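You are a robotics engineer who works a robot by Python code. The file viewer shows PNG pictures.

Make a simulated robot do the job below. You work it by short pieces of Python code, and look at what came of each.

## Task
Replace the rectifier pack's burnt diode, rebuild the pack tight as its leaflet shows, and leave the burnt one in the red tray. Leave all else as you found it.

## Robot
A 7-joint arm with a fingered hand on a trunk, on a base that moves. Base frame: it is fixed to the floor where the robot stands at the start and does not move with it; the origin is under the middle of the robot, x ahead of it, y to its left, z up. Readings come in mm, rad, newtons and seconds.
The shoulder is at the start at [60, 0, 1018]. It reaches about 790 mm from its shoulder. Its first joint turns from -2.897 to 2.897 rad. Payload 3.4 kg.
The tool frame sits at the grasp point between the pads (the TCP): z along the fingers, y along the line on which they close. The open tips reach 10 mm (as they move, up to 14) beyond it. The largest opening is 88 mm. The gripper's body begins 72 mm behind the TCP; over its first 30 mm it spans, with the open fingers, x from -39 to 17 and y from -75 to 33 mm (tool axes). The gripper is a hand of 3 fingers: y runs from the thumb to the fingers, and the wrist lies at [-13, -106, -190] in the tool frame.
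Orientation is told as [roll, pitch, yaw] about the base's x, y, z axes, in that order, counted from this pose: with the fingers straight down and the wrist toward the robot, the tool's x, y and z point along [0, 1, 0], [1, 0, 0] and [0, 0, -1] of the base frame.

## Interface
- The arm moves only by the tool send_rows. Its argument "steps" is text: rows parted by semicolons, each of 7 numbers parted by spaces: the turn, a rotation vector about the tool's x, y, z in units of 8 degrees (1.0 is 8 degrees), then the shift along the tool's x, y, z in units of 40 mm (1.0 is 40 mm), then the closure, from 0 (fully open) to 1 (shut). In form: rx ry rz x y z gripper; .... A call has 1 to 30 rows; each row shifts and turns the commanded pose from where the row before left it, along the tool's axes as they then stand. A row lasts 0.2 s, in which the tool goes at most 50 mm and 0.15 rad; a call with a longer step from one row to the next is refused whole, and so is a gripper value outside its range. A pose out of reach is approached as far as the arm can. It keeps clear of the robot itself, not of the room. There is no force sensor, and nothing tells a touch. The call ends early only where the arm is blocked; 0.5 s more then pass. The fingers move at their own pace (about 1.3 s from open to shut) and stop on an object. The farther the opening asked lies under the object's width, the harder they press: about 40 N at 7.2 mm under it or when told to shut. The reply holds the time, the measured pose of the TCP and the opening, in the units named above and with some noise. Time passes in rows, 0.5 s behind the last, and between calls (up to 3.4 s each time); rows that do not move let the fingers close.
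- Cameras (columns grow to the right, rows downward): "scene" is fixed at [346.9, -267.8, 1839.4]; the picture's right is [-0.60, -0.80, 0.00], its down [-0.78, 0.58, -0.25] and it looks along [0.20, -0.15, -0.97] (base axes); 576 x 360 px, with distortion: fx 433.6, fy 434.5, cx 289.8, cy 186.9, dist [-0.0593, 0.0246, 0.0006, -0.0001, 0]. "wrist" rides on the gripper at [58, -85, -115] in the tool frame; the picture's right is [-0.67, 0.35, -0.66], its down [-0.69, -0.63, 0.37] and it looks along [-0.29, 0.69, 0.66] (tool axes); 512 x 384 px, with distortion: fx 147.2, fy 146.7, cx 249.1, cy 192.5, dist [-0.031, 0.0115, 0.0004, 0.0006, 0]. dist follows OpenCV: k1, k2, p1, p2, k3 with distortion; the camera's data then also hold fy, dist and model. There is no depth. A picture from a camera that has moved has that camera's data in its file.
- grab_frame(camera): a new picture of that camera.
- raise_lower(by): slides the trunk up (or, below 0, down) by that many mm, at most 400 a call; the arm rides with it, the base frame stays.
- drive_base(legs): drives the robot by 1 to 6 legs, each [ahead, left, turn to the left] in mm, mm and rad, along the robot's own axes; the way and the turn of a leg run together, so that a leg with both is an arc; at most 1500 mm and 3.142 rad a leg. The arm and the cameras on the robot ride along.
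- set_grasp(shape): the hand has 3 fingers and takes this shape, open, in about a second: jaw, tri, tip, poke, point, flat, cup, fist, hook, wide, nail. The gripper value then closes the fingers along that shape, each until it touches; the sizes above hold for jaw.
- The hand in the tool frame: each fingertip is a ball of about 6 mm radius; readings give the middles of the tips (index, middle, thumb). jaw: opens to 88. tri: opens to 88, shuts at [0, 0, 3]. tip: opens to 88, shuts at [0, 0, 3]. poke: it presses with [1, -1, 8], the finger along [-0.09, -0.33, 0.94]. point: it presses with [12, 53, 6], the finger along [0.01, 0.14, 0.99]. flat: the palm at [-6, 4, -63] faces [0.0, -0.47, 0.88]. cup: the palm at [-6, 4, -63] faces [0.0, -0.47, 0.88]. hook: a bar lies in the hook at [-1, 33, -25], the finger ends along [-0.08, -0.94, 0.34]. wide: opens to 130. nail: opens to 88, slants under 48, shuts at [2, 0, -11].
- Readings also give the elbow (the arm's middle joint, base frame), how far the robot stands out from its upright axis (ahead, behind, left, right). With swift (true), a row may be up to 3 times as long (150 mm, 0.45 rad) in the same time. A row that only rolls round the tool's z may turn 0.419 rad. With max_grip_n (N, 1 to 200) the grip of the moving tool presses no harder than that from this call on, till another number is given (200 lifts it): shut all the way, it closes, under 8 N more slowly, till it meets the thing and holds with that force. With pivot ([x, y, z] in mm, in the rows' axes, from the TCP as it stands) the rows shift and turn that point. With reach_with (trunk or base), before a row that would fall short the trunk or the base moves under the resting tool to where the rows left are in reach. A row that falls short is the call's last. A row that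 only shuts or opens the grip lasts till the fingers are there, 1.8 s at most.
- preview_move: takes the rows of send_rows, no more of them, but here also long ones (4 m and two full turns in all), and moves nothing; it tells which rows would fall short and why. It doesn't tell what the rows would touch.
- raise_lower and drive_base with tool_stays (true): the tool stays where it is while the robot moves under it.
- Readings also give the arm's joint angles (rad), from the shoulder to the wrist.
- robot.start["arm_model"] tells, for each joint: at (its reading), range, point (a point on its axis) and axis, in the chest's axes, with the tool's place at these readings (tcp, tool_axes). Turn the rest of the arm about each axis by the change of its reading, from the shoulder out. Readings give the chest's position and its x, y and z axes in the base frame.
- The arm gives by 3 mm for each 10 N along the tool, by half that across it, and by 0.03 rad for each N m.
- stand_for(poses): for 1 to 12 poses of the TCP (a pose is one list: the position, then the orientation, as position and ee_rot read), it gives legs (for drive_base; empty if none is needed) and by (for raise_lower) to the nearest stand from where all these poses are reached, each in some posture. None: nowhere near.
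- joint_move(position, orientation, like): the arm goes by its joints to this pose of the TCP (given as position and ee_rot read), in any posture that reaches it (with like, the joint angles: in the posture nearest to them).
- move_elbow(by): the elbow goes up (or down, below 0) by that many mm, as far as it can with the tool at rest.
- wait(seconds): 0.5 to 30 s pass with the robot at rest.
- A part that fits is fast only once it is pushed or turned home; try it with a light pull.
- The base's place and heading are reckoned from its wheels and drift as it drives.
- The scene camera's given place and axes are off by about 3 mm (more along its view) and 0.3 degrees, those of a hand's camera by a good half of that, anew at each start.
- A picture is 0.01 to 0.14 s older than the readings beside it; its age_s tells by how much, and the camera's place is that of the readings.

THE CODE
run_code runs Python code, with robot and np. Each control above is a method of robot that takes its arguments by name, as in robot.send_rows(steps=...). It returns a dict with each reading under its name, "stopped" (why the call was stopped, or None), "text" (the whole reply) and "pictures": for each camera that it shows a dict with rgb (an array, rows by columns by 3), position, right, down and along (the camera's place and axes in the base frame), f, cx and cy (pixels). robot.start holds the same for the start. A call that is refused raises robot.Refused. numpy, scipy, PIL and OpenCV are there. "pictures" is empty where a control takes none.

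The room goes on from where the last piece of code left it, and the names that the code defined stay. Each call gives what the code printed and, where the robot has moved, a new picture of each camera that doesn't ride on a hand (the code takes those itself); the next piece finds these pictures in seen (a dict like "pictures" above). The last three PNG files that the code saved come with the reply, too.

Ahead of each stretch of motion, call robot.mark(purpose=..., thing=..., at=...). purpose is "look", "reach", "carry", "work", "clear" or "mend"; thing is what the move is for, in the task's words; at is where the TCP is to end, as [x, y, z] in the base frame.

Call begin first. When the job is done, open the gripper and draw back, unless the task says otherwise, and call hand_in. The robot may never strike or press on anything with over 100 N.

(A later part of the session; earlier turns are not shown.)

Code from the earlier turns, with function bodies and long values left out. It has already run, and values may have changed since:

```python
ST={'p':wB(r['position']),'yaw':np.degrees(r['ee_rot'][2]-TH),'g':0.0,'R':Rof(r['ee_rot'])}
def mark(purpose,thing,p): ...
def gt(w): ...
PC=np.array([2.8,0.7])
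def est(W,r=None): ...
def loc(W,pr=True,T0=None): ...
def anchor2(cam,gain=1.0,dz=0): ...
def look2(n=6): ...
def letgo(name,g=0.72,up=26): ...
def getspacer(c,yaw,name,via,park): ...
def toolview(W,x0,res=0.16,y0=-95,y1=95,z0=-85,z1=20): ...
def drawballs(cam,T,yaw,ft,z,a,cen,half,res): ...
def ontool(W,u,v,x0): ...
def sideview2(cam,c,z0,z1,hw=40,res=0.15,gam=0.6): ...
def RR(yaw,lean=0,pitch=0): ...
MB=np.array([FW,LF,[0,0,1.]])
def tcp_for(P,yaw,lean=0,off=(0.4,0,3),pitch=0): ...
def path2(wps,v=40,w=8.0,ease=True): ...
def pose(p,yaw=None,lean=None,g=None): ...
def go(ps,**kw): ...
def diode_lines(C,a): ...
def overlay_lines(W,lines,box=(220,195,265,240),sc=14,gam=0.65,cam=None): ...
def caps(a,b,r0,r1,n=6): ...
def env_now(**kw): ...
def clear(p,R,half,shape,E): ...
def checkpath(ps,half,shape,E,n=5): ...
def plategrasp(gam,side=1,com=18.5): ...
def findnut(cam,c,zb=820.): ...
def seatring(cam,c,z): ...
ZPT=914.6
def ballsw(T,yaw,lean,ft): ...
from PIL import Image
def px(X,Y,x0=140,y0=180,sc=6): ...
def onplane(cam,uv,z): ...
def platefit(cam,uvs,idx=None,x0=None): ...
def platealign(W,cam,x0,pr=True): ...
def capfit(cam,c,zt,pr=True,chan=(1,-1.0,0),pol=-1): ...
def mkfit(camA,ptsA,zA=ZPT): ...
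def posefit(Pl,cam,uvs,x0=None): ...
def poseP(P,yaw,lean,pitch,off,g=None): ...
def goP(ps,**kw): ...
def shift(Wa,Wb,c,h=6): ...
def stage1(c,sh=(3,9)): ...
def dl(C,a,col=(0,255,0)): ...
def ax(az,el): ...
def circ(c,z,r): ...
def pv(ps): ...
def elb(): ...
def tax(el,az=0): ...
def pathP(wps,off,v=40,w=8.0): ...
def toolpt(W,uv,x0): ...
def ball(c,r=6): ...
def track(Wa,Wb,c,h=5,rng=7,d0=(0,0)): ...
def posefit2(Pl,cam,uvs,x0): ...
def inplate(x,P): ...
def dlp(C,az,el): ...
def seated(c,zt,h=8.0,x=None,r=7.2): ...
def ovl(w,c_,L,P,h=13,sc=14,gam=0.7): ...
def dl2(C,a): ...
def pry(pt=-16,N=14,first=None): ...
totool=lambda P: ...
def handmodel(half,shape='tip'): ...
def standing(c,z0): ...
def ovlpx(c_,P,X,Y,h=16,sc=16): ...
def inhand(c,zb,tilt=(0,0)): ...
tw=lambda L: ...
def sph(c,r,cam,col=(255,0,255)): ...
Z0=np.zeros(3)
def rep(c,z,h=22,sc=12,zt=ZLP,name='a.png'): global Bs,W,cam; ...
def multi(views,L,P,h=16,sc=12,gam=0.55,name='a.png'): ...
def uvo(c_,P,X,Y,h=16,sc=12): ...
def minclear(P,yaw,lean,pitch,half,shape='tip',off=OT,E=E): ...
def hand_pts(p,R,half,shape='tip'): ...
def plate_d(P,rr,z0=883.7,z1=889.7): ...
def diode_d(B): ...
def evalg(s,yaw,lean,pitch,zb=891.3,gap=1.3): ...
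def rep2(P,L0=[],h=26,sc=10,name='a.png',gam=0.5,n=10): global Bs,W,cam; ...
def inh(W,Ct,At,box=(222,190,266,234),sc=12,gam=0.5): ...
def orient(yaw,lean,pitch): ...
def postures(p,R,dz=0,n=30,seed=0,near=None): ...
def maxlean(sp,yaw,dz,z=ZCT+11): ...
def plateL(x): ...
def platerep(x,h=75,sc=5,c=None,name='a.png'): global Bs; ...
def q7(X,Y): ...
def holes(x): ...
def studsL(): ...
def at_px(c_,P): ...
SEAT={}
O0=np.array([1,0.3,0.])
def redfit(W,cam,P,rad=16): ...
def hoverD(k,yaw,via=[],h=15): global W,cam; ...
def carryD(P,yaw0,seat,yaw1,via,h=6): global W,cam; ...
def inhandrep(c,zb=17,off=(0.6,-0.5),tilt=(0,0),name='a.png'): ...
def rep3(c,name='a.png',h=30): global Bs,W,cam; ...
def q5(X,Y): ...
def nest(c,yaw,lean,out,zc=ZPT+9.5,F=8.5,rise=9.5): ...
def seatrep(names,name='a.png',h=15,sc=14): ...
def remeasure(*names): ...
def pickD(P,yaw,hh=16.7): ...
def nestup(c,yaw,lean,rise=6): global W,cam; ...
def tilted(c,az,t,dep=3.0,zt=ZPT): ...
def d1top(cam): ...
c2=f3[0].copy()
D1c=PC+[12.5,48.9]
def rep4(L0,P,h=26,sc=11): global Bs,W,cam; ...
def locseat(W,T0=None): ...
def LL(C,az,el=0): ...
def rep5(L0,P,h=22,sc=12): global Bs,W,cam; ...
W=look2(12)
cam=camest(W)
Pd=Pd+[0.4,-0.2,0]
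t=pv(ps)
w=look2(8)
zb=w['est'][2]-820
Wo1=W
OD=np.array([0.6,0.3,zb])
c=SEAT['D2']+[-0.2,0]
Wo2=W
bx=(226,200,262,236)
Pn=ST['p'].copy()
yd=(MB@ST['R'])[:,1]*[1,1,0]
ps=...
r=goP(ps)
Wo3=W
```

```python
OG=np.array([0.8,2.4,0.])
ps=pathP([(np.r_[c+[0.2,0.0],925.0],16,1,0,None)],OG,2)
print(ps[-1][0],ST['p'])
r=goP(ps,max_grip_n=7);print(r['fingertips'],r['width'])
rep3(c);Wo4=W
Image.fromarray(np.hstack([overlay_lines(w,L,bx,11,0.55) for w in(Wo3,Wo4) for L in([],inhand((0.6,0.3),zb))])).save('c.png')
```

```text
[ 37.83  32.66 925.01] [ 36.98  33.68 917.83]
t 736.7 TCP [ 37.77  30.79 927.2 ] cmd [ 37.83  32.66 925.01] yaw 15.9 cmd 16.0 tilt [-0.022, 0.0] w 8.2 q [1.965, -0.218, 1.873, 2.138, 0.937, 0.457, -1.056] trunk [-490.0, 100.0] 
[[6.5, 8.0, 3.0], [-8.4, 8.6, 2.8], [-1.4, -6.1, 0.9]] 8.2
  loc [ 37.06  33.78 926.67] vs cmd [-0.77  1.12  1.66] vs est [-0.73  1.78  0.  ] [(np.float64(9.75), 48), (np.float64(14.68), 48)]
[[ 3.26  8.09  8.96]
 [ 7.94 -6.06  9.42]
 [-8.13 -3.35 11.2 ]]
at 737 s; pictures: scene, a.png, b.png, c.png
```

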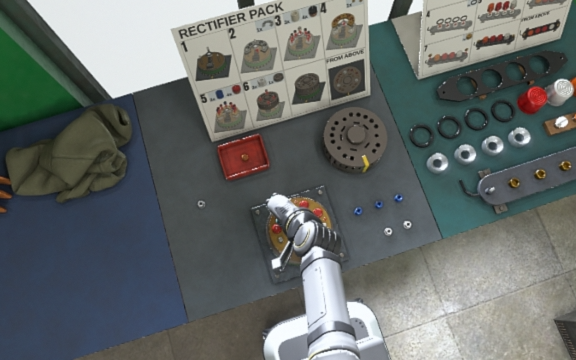

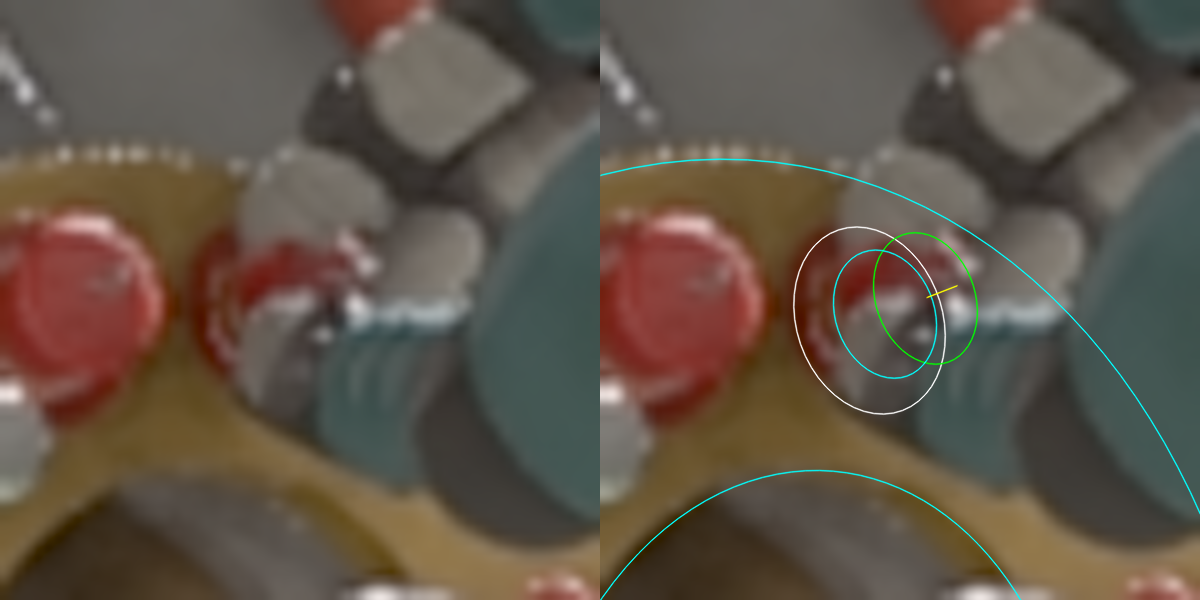

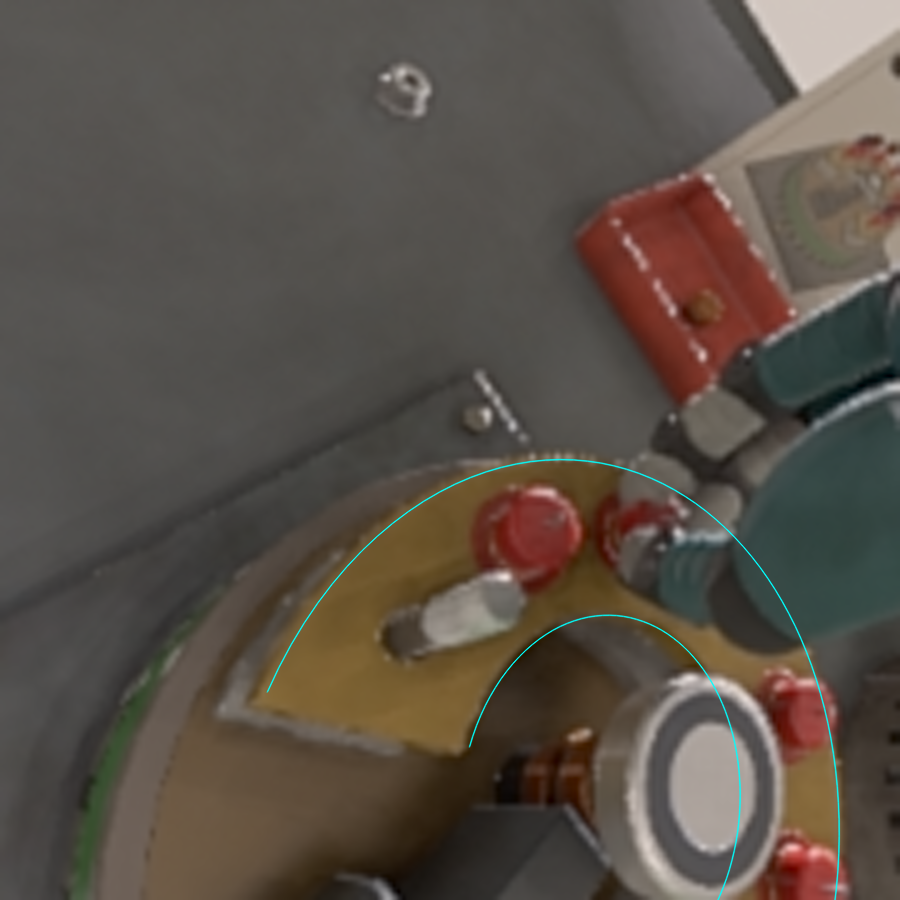

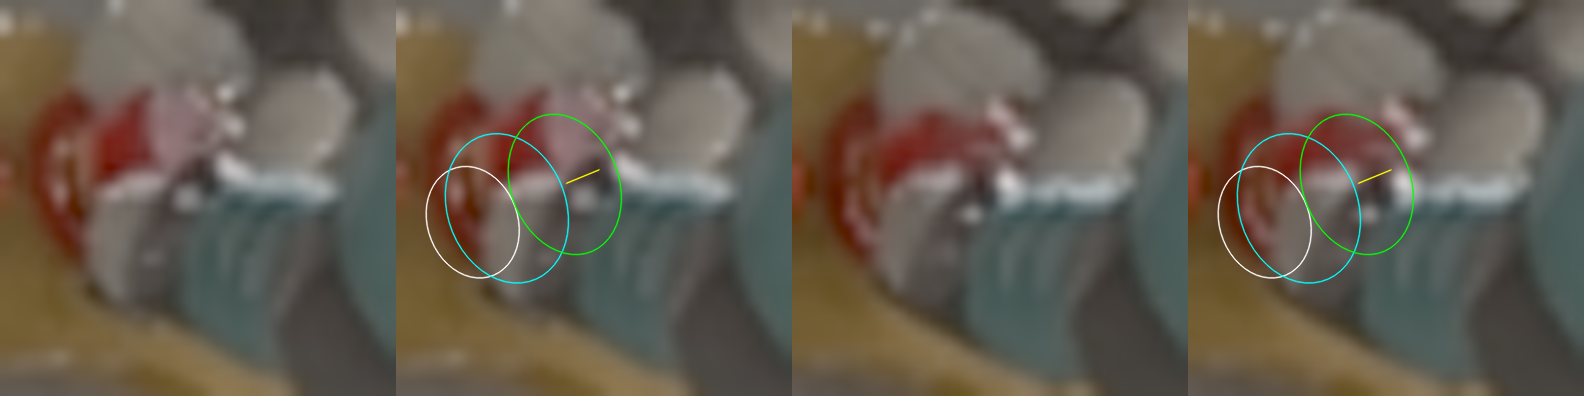

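```python
anchor2(cam,dz=-1.0)
r=goP([poseP(ST['p']+[0.8,0.4,0.5],16,1,0,Z0,0.8)]);print(r['fingertips'],r['width'])
W=look2(20);cam=loc(W);Wo5=W;camo5=cam
seatrep([c,D1c])
```

```text
t 737.5 TCP [ 39.59  31.63 924.7 ] cmd [ 37.86  34.18 926.17] yaw 15.9 cmd 16.0 tilt [-0.022, 0.002] w 12.6 q [1.969, -0.223, 1.876, 2.135, 0.941, 0.459, -1.056] trunk [-490.0, 100.0] 
[[7.3, 10.2, 3.1], [-7.9, 11.1, 1.4], [-1.2, -9.4, 0.9]] 12.6
  loc [ 38.94  33.2  925.14] vs cmd [ 1.08 -0.98 -1.03] vs est [-0.11  0.64  0.  ] [(np.float64(9.59), 48), (np.float64(14.45), 48)]
at 737 s; pictures: scene, a.png, b.png
```

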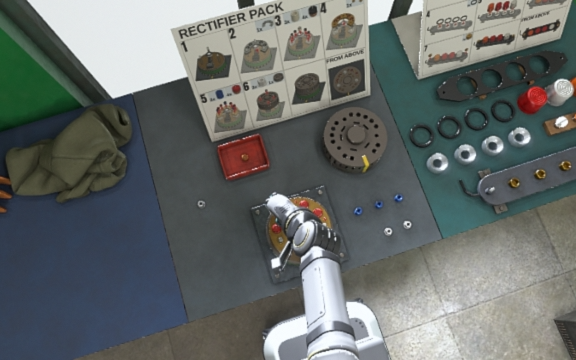

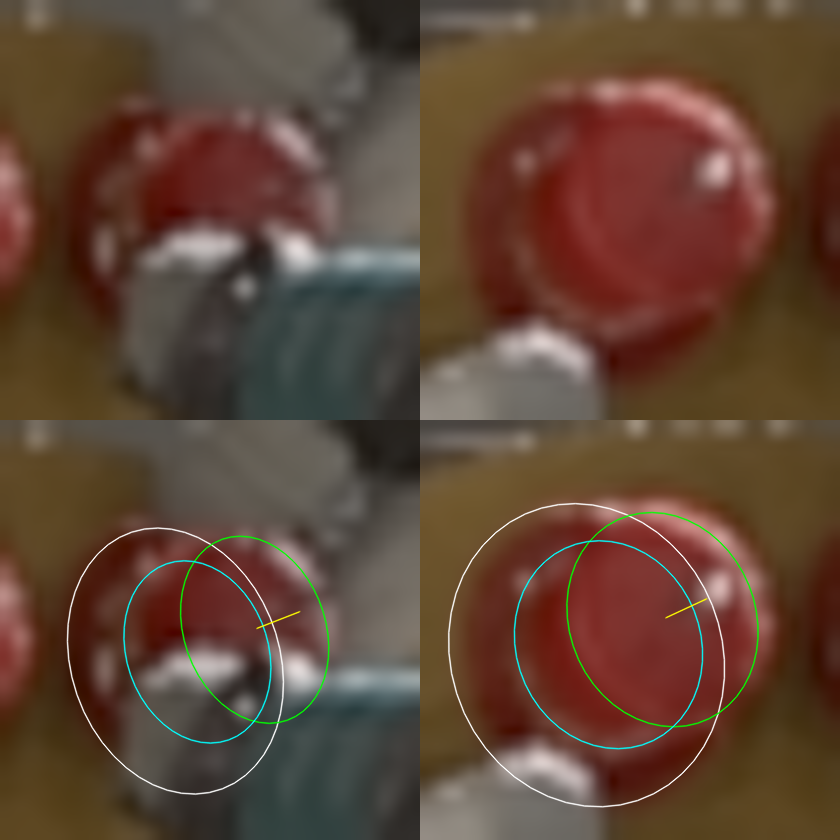

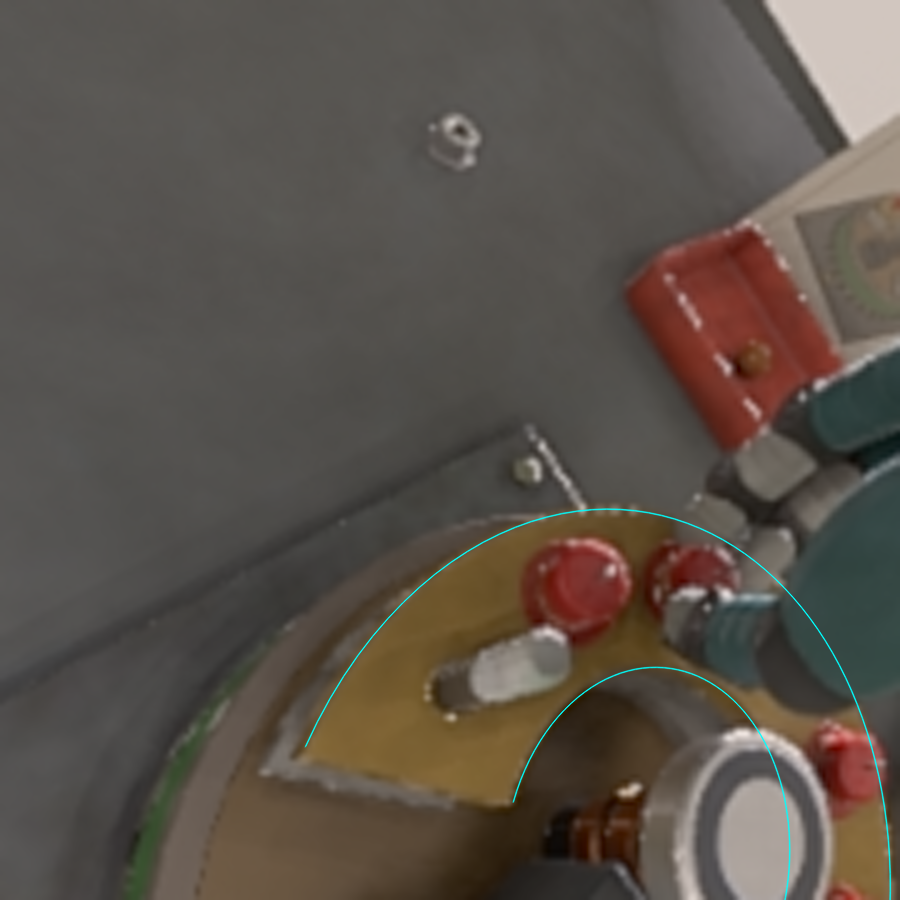

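```python
anchor2(cam)
mark('work','red diode',np.r_[c,931])
ORm=np.array([0,2.0,2.6]);cc=c+[0.2,0.3]
r=goP([poseP(ST['p'],16,1,0,Z0,0.8)]*2+pathP([(np.r_[cc,ZPT+17.0],16,0,0,0.8)],ORm,3));print(r['fingertips'])
r=goP([poseP(np.r_[cc,ZPT+17.0],16,0,0,ORm,0.95)],max_grip_n=15);print(r['fingertips'],r['width'])
r=goP(pathP([(np.r_[cc+[-0.4,-0.2],ZPT+6.0],16,0,0,0.96)],ORm,1.8),max_grip_n=30);print(r['fingertips'],r['width'])
rep3(c)
```

```text
t 739.4 TCP [ 38.94  33.84 935.3 ] cmd [ 38.    33.84 934.2 ] yaw 15.8 cmd 16.0 tilt [-0.002, -0.002] w 17.9 q [1.925, -0.201, 1.827, 2.124, 0.897, 0.482, -1.011] trunk [-490.0, 100.0] 
[[6.6, 14.4, 2.8], [-7.8, 14.1, 3.4], [0.1, -15.0, 2.3]]
t 741.0 TCP [ 39.    33.96 935.8 ] cmd [ 38.    33.84 934.2 ] yaw 15.8 cmd 16.0 tilt [-0.002, -0.003] w 4.8 q [1.923, -0.199, 1.826, 2.124, 0.895, 0.482, -1.009] trunk [-490.0, 100.0] 
[[7.0, 5.4, 1.7], [-7.7, 6.4, 2.0], [0.3, -5.3, 1.3]] 4.8
t 743.0 TCP [ 39.56  34.16 932.  ] cmd [ 37.6   33.64 923.2 ] yaw 16.1 cmd 16.0 tilt [0.005, -0.012] w 5.7 q [1.976, -0.209, 1.874, 2.124, 0.951, 0.48, -1.061] trunk [-490.0, 100.0] 
[[6.9, 7.5, 2.4], [-7.3, 7.5, 2.3], [-0.1, -7.4, 2.1]] 5.7
  loc [ 39.08  34.97 932.87] vs cmd [1.48 1.33 9.67] vs est [-0.65  0.52  0.  ] [(np.float64(9.68), 48), (np.float64(14.59), 47)]
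[[ 4.66  9.58 15.87]
 [ 8.58 -4.07 15.97]
 [-7.73 -1.26 16.17]]
at 743 s; pictures: scene, a.png, b.png
```

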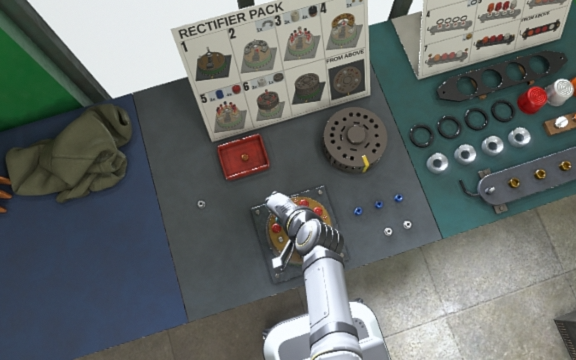

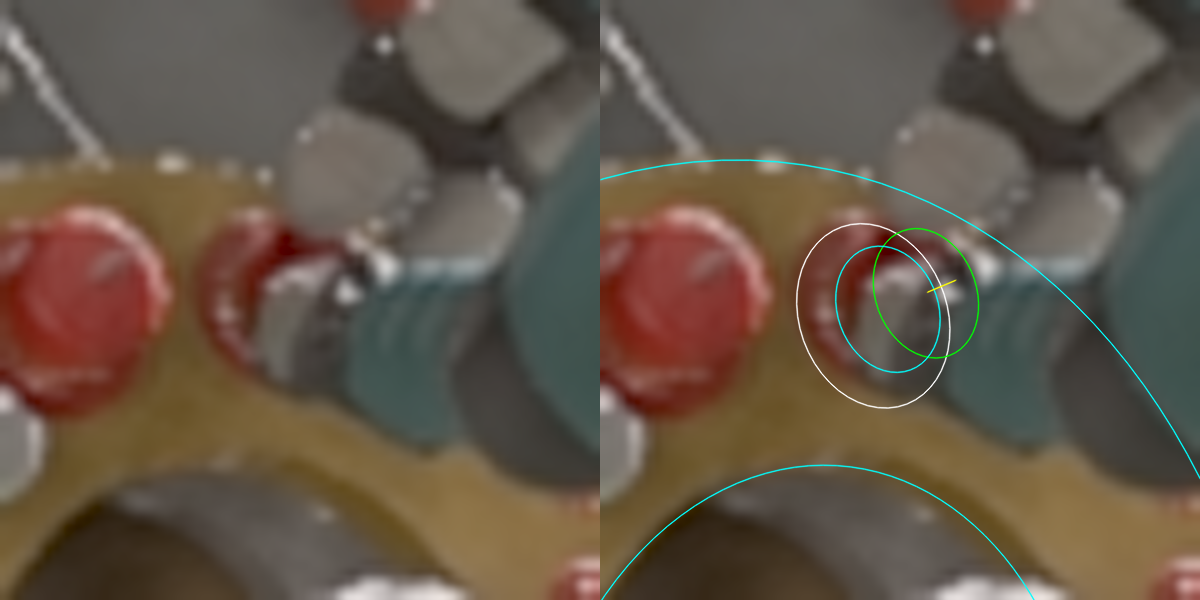

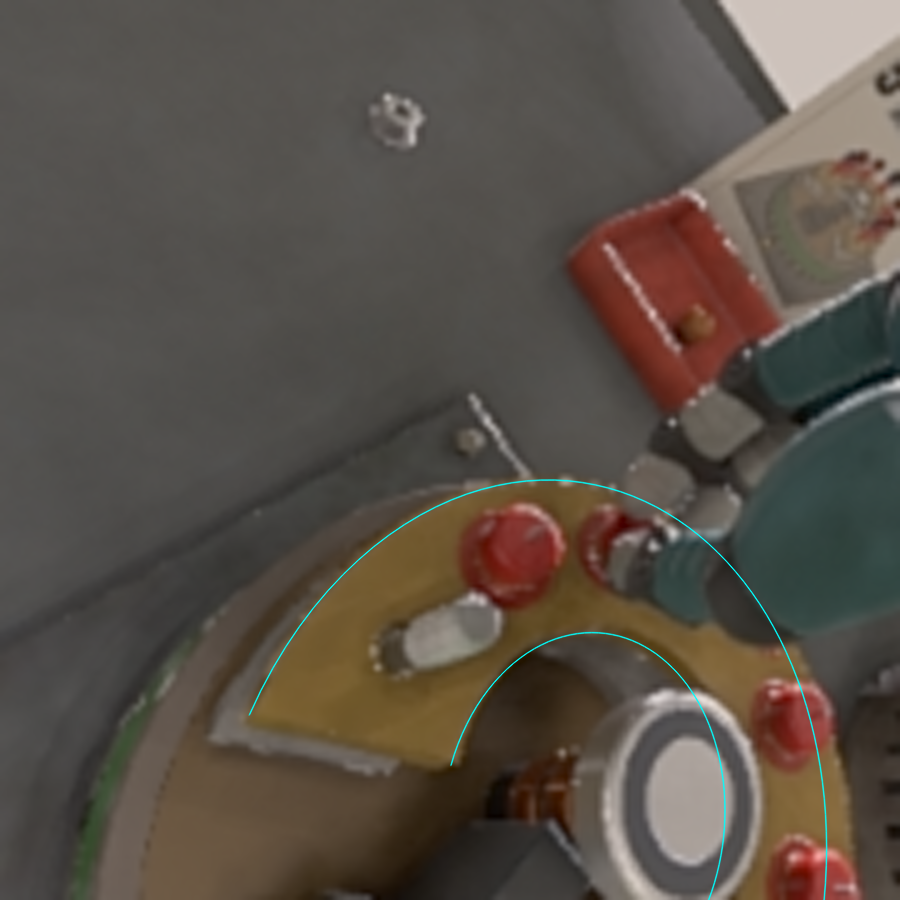

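```python
Wo6=W;camo6=cam
Pn=ST['p']+MB@ST['R']@ORm
r=goP(pathP([(Pn+[-1.2,0,-1.2],16,0.5,0.5,None),(Pn+[-0.6,-0.2,-2.6],16,1,1,None)],ORm,1.0));print(r['fingertips'],r['width'])
rep3(c)
```

```text
t 744.6 TCP [ 38.41  35.35 932.5 ] cmd [ 37.03  33.49 920.63] yaw 16.0 cmd 16.0 tilt [-0.008, 0.003] w 4.5 q [1.967, -0.234, 1.866, 2.112, 0.935, 0.494, -1.037] trunk [-490.0, 100.0] 
[[6.9, 5.6, 1.7], [-7.8, 4.1, 0.6], [-0.4, -3.9, 1.0]] 4.5
  loc [ 38.56  36.41 932.68] vs cmd [ 1.53  2.91 12.05] vs est [-0.68  0.71  0.  ] [(np.float64(9.69), 48), (np.float64(14.62), 48)]
[[ 2.3  10.46 16.17]
 [ 4.92 -4.06 17.55]
 [-4.81  0.84 17.16]]
at 745 s; pictures: scene, a.png, b.png
```

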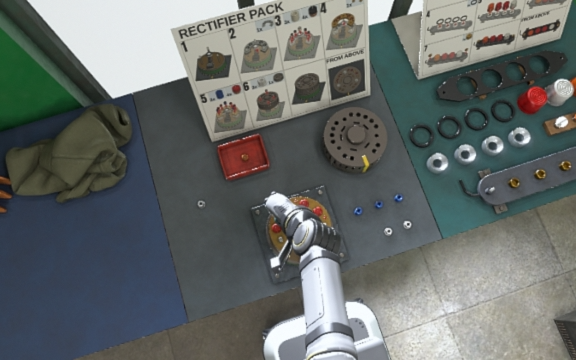

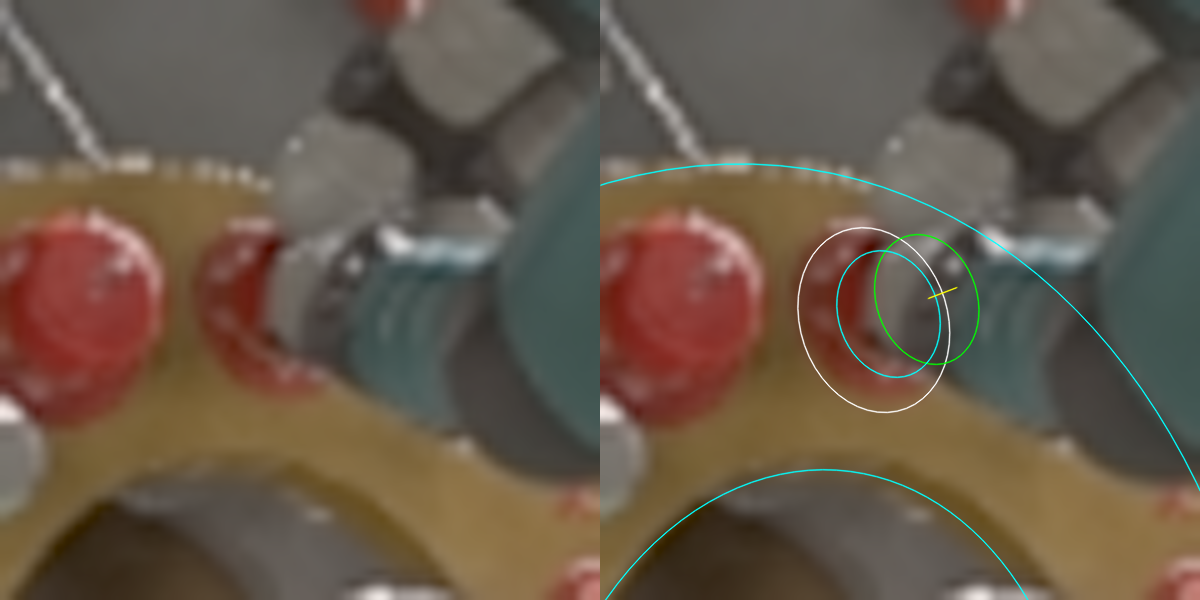

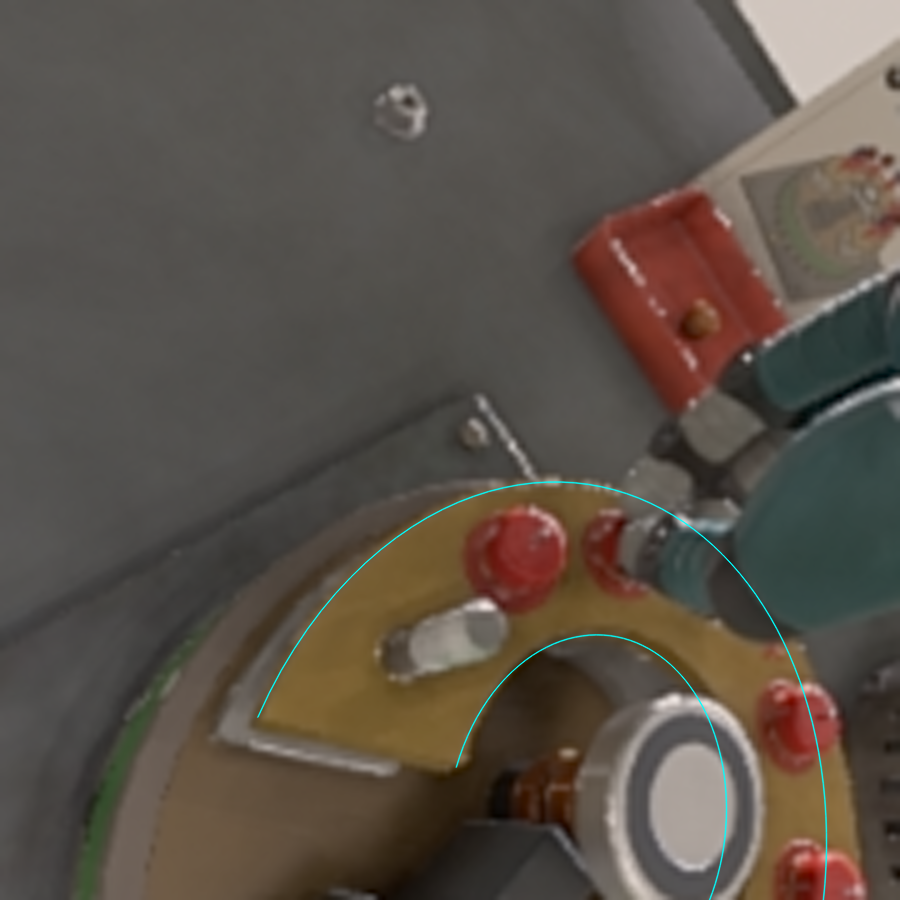

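```python
mark('clear','red diode',np.array([62,-10,972]))
Pn=ST['p']+MB@ST['R']@ORm
ps=pathP([(Pn+[1,1.5,13],16,0,0,0.92,3.5),(Pn+[3,1,30],18,0,0,0.8),(np.array([66,-6,970]),26,0,0,0.7)],ORm,12)
t=pv(ps);assert t.startswith('every'),t
r=goP(ps)
W=look2(24);cam=loc(W);Wo7=W;camo7=cam
RC={}
for n in('D1','D2','D3','D4'):
    f=seatring(cam,SEAT[n],ZPT);print(n,f[0]-PC,f[1:]);RC[n]=f[0]
seatrep([RC[n] for n in RC],h=14,sc=13)
```

```text
t 747.2 TCP [ 64.56  -7.45 973.5 ] cmd [ 64.2   -6.88 972.6 ] yaw 26.2 cmd 26.0 tilt [0.002, 0.0] w 25.8 q [2.283, -0.319, 1.953, 1.887, 1.011, 0.841, -1.281] trunk [-490.0, 100.0] 
  loc [ 63.74  -6.7  973.93] vs cmd [-0.46  0.18  1.33] vs est [-0.95  1.07  0.  ] [(np.float64(9.75), 48), (np.float64(14.82), 48)]
D1 [14.1 49. ] (np.float64(10.58008606325658), np.float64(0.1091212726178199), 35)
D2 [37.58 34.67] (np.float64(10.377747162597837), np.float64(0.08503900951750154), 29)
D3 [ 45.55 -22.75] (np.float64(10.455791585664574), np.float64(0.10268994692805133), 32)
D4 [ 20.17 -45.96] (np.float64(10.562862331987107), np.float64(0.1097821999143136), 33)
at 747 s; pictures: scene, a.png, b.png
```

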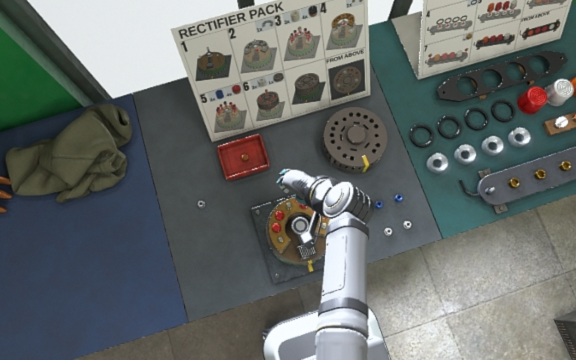

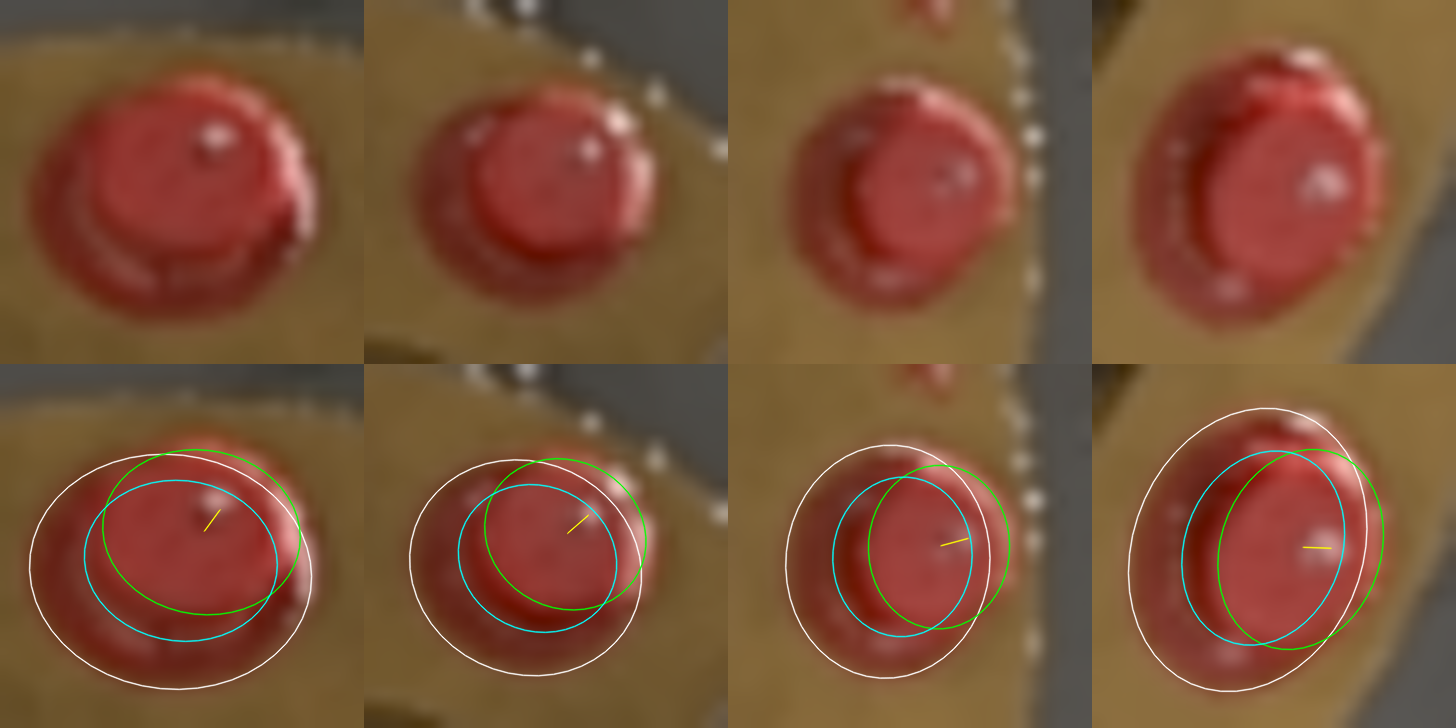

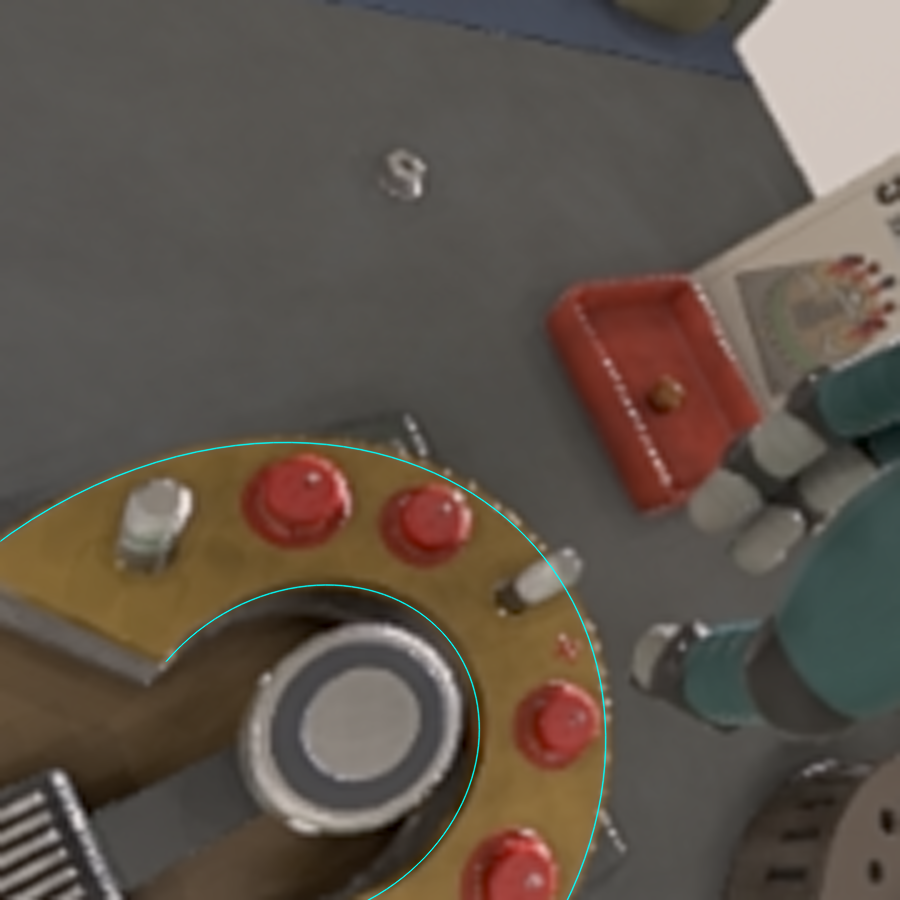

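```python
names=[k for k,v in globals().items() if isinstance(v,dict) and 'rgb' in v and 'cmd' in v]
print([(k,tuple(np.round(globals()[k]['cmd']).astype(int)),round(globals()[k].get('yaw',0))) for k in names[:45]])
```

```text
[('w', (np.int64(107), np.int64(137), np.int64(837)), 14), ('W2', (np.int64(-40), np.int64(-130), np.int64(995)), 0), ('W3', (np.int64(-6), np.int64(-48), np.int64(972)), 0), ('cam', (np.int64(64), np.int64(-7), np.int64(973)), 26), ('W', (np.int64(64), np.int64(-7), np.int64(973)), 26), ('W4', (np.int64(-10), np.int64(-48), np.int64(949)), -62), ('W7', (np.int64(-10), np.int64(-47), np.int64(965)), -1), ('W8', (np.int64(-10), np.int64(-47), np.int64(949)), -39), ('W9', (np.int64(-11), np.int64(-47), np.int64(949)), -42), ('W10', (np.int64(-11), np.int64(-47), np.int64(949)), -12), ('W11', (np.int64(-11), np.int64(-47), np.int64(949)), -12), ('W12', (np.int64(-11), np.int64(-47), np.int64(966)), -82), ('W13', (np.int64(-11), np.int64(-47), np.int64(949)), -82), ('W14', (np.int64(-11), np.int64(-47), np.int64(949)), -22), ('W15', (np.int64(-11), np.int64(-47), np.int64(949)), 68), ('W16', (np.int64(-11), np.int64(-47), np.int64(949)), 158), ('W17', (np.int64(-11), np.int64(-47), np.int64(949)), 158), ('W18', (np.int64(-11), np.int64(-46), np.int64(950)), -142), ('W19', (np.int64(-11), np.int64(-46), np.int64(950)), -142), ('W20', (np.int64(-11), np.int64(-46), np.int64(951)), 158), ('W21', (np.int64(-11), np.int64(-46), np.int64(951)), 158), ('Wa', (np.int64(140), np.int64(201), np.int64(831)), 25), ('Wb', (np.int64(-56), np.int64(-153), np.int64(855)), 20), ('Wprev', (np.int64(-11), np.int64(-46), np.int64(956)), 158), ('Wc', (np.int64(-13), np.int64(49), np.int64(974)), -65), ('Wd', (np.int64(-11), np.int64(-46), np.int64(976)), 158), ('cd', (np.int64(-12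), np.int64(49), np.int64(961)), 169), ('We', (np.int64(-59), np.int64(-152), np.int64(831)), 20), ('ce', (np.int64(-59), np.int64(-152), np.int64(831)), 20), ('Wf', (np.int64(-59), np.int64(-152), np.int64(829)), 20), ('cf', (np.int64(-59), np.int64(-152), np.int64(829)), 20), ('Wg', (np.int64(-59), np.int64(-152), np.int64(851)), 20), ('cg', (np.int64(-59), np.int64(-152), np.int64(851)), 20), ('Wh', (np.int64(2), np.int64(1), np.int64(972)), -45), ('ch', (np.int64(2), np.int64(1), np.int64(972)), -45), ('Wd2', (np.int64(53), np.int64(10), np.int64(980)), 79), ('We2', (np.int64(-60), np.int64(-201), np.int64(829)), 20), ('Wg2', (np.int64(154), np.int64(-145), np.int64(886)), 53), ('Wb2', (np.int64(48), np.int64(-23), np.int64(908)), 36), ('We3', (np.int64(-60), np.int64(-251), np.int64(829)), 20), ('Wg3', (np.int64(153), np.int64(-149), np.int64(885)), 28), ('Wk', (np.int64(3), np.int64(1), np.int64(949)), -45), ('ck', (np.int64(3), np.int64(1), np.int64(949)), -45), ('Wk1', (np.int64(48), np.int64(-22), np.int64(938)), 20), ('ck1', (np.int64(3), np.int64(1), np.int64(948)), -45)]
at 747 s; pictures: none, as the robot has not moved
```

```python
import inspect
for n in ['CC','ZC','HW','OFF','OFS','ZS','GO','ZN','NR','NB','NL','COV','ST','Z0','RC','ZPT','ORm']:
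    try: print(n, eval(n))
    except Exception as e: print(n,'ERR',e)
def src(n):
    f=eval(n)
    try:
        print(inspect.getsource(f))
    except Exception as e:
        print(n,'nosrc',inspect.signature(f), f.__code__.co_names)
for n in ['poseP','pathP','goP','pv','send','path','at','take','letgo','setdown','getspacer','spin','swing','unstroke','coverfit','ringfit','findnut','screw','loc','anchor2','look2','pnp','fix','camest','okgrip','release','gt','mark','minclear','checkpath','ovl','multi','topview','crop']:
    try: src(n)
    except Exception as e: print(n,'ERR',e)
```

```text
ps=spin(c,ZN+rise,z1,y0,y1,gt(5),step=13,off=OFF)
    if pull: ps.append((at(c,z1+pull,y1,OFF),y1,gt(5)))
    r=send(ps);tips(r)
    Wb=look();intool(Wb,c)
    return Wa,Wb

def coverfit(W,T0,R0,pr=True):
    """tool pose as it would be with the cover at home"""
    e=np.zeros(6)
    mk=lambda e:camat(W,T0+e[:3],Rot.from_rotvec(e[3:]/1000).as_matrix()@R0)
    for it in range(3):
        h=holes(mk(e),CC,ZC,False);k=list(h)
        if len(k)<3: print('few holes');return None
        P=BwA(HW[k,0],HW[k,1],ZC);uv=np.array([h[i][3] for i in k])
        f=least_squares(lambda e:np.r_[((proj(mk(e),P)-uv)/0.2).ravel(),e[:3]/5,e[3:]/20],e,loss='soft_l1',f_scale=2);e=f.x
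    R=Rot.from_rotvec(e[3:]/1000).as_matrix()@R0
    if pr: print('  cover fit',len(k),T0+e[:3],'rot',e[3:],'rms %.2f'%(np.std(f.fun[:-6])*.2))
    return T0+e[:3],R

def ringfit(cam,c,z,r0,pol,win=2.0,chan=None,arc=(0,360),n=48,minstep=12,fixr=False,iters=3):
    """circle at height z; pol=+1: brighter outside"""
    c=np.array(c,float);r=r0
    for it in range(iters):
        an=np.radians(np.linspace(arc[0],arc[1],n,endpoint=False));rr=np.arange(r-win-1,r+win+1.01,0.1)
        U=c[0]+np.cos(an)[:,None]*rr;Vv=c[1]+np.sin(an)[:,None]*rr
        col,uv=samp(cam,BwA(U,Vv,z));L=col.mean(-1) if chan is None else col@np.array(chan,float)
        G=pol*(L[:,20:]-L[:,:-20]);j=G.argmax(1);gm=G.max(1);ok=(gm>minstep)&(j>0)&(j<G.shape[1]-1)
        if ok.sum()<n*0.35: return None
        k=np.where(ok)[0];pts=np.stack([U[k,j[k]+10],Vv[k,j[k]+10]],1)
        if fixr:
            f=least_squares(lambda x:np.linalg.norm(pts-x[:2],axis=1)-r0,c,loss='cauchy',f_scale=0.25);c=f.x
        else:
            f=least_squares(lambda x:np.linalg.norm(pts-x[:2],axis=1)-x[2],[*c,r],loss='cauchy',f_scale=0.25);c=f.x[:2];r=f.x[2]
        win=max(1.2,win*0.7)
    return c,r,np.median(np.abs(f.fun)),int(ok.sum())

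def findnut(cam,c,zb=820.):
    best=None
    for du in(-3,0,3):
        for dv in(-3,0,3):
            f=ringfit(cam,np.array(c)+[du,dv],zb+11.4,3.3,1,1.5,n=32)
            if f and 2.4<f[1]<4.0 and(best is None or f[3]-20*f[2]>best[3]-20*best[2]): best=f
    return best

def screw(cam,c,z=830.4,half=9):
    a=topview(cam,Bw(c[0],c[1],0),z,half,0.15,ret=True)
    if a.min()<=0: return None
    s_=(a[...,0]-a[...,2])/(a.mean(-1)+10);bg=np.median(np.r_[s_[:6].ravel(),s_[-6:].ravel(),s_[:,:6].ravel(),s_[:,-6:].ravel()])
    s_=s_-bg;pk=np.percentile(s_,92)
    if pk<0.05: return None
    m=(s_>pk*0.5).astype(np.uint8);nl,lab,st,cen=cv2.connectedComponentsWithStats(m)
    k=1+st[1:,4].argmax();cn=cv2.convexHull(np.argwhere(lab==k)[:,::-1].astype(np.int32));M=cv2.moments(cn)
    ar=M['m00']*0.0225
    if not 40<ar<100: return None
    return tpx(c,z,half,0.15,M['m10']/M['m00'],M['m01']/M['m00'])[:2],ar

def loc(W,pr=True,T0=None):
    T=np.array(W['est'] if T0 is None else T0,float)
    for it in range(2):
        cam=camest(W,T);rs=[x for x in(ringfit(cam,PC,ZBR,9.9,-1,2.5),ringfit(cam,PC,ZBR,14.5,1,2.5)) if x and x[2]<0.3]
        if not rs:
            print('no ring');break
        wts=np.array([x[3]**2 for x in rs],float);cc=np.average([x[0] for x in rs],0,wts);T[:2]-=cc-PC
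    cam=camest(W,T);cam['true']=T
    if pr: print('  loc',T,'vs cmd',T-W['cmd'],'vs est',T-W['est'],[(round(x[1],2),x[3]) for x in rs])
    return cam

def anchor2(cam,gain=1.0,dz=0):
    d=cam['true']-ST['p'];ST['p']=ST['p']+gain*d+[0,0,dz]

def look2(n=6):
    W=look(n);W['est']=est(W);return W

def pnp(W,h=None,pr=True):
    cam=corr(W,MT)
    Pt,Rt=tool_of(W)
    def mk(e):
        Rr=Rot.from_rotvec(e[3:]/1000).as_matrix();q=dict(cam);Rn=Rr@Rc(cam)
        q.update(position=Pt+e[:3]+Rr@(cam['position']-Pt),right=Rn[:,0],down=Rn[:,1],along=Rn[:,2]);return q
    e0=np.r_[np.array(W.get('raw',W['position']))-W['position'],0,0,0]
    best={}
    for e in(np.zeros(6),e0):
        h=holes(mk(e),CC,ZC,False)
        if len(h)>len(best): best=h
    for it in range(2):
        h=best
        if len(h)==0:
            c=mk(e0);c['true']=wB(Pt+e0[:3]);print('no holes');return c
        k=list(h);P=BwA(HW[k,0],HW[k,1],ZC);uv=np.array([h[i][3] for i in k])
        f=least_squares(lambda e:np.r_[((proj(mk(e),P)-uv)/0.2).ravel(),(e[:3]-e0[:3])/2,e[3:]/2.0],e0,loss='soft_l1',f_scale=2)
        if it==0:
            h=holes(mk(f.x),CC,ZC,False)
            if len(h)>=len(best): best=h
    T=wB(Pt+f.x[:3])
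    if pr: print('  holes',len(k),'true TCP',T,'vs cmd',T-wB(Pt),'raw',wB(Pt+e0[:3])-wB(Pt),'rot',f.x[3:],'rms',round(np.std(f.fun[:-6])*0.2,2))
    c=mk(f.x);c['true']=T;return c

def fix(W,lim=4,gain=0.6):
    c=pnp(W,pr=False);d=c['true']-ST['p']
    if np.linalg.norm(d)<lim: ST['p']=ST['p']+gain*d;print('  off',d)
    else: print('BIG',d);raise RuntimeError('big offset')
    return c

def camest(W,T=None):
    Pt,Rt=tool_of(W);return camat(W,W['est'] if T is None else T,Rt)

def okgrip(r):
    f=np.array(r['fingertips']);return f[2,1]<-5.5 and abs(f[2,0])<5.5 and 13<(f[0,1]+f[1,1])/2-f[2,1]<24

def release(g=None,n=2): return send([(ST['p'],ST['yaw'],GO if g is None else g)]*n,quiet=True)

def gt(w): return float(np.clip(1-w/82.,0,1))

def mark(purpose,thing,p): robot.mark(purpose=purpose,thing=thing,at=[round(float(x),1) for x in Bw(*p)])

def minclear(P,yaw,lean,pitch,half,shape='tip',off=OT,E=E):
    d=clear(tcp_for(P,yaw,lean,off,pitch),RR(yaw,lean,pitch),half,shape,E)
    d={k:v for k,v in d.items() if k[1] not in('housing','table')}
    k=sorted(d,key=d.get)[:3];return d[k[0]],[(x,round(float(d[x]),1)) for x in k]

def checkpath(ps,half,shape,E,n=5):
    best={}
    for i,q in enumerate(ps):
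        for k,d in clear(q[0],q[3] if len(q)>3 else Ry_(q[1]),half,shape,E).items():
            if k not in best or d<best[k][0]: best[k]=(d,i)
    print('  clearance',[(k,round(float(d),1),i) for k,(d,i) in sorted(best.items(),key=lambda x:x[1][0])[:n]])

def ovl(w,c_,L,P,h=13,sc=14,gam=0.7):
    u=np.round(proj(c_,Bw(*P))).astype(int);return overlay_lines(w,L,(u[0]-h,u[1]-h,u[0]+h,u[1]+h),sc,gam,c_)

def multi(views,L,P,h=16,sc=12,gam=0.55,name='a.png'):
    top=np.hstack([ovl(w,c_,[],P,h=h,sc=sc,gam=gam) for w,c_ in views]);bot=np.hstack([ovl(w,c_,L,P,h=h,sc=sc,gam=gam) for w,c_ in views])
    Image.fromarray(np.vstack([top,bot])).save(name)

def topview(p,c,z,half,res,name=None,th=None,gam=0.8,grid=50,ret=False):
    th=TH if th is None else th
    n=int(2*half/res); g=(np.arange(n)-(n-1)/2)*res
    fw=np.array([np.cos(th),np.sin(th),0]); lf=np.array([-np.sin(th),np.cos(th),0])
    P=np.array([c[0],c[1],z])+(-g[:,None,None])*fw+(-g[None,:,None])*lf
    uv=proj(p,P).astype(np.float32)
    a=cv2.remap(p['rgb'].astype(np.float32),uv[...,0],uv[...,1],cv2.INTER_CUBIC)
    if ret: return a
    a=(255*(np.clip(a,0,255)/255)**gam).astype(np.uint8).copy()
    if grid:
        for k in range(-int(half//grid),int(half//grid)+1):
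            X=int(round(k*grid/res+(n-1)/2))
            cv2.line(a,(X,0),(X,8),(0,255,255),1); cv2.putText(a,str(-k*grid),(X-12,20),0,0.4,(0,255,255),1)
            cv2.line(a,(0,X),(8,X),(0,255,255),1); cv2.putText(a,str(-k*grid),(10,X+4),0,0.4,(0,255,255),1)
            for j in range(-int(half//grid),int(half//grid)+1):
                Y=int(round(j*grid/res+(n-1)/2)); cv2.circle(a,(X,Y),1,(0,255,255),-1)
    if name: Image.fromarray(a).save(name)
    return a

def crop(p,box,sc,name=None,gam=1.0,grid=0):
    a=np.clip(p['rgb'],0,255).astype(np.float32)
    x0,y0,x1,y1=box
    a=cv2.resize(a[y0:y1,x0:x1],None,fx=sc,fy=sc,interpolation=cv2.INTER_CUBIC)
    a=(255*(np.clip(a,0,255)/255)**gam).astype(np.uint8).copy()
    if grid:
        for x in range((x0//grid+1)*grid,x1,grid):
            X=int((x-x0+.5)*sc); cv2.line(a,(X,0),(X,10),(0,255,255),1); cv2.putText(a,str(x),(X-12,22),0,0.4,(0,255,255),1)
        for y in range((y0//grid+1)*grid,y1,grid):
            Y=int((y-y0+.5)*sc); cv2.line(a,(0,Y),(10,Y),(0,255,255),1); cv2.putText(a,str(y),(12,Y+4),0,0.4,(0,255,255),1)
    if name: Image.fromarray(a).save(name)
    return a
at 747 s; pictures: none, as the robot has not moved
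```

```python
for n in ['CC','ZC','HW','OFF','OFS','ZS','GO','ZN','NR','NB','NL','COV','ST','Z0','RC','ZPT','ORm']:
    try: print(n, eval(n))
    except Exception as e: print(n,'ERR',e)
for n in ['poseP','pathP','goP','pv','send','path','at']:
    try: src(n)
    except Exception as e: print(n,'ERR',e)
```

```text
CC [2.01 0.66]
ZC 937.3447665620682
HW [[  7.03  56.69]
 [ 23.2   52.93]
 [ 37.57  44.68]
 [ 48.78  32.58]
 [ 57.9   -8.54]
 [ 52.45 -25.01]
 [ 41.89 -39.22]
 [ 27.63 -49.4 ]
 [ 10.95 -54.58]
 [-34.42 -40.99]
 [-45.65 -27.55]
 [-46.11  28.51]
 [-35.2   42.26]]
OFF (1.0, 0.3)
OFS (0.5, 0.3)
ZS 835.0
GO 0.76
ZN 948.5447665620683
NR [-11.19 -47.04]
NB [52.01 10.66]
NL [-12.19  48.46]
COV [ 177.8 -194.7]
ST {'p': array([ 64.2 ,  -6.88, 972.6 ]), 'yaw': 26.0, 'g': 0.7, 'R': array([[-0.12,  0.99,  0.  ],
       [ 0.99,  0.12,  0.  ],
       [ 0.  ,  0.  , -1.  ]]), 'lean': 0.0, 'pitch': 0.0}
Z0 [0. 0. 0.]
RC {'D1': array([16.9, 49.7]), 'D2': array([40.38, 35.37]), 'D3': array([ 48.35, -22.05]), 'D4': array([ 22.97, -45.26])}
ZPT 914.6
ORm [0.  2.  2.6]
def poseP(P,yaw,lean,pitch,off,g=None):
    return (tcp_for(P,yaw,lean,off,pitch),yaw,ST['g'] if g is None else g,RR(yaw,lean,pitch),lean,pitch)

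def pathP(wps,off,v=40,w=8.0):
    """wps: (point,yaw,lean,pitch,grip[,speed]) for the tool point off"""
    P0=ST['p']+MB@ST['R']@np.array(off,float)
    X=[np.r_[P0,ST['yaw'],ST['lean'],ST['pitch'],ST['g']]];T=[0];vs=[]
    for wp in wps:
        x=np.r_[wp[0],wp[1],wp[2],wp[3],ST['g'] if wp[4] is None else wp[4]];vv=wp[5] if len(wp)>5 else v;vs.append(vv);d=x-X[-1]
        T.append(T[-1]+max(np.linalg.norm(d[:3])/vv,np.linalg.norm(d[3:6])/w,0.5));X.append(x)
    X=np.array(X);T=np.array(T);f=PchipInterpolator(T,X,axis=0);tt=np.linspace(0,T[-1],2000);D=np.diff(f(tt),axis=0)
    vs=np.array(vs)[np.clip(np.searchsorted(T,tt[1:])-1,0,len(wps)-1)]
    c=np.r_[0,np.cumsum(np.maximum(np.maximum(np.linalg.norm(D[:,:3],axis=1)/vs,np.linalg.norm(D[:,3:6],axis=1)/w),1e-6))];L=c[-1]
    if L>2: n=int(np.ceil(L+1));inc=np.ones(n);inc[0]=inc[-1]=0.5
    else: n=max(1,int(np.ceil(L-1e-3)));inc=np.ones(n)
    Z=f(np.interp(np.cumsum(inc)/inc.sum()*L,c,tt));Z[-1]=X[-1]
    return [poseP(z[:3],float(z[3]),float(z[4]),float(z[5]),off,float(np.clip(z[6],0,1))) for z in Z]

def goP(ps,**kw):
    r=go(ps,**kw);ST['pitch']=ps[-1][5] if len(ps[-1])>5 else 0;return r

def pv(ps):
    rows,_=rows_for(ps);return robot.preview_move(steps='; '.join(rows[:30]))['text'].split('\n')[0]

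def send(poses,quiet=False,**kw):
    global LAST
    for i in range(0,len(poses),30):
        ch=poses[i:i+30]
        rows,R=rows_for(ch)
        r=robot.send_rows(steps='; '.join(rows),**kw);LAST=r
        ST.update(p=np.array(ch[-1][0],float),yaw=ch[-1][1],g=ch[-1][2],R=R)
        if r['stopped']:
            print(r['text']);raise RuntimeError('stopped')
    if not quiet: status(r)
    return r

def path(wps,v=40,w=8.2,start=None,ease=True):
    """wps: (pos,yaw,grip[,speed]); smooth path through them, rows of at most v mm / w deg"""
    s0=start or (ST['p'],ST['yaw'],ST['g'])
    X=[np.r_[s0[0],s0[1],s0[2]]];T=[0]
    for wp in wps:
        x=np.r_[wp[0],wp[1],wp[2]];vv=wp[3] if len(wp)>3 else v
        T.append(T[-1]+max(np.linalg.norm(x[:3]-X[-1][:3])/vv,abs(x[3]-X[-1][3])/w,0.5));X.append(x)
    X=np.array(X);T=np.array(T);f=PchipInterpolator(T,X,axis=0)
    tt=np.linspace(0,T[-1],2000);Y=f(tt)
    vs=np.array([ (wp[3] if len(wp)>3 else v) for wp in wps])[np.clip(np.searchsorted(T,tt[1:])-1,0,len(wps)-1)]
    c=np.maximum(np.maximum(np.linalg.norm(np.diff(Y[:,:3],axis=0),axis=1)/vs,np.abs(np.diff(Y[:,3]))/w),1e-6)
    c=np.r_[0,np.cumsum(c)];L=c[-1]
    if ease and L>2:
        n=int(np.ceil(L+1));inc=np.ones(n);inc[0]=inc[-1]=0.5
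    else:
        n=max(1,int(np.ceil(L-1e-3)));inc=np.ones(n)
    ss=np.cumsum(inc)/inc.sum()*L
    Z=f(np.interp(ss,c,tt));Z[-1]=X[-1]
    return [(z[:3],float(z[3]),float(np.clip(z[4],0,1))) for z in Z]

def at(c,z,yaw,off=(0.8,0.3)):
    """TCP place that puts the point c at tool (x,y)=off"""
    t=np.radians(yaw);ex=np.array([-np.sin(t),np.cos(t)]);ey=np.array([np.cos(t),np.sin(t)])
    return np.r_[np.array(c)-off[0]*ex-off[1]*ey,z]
at 747 s; pictures: none, as the robot has not moved
```

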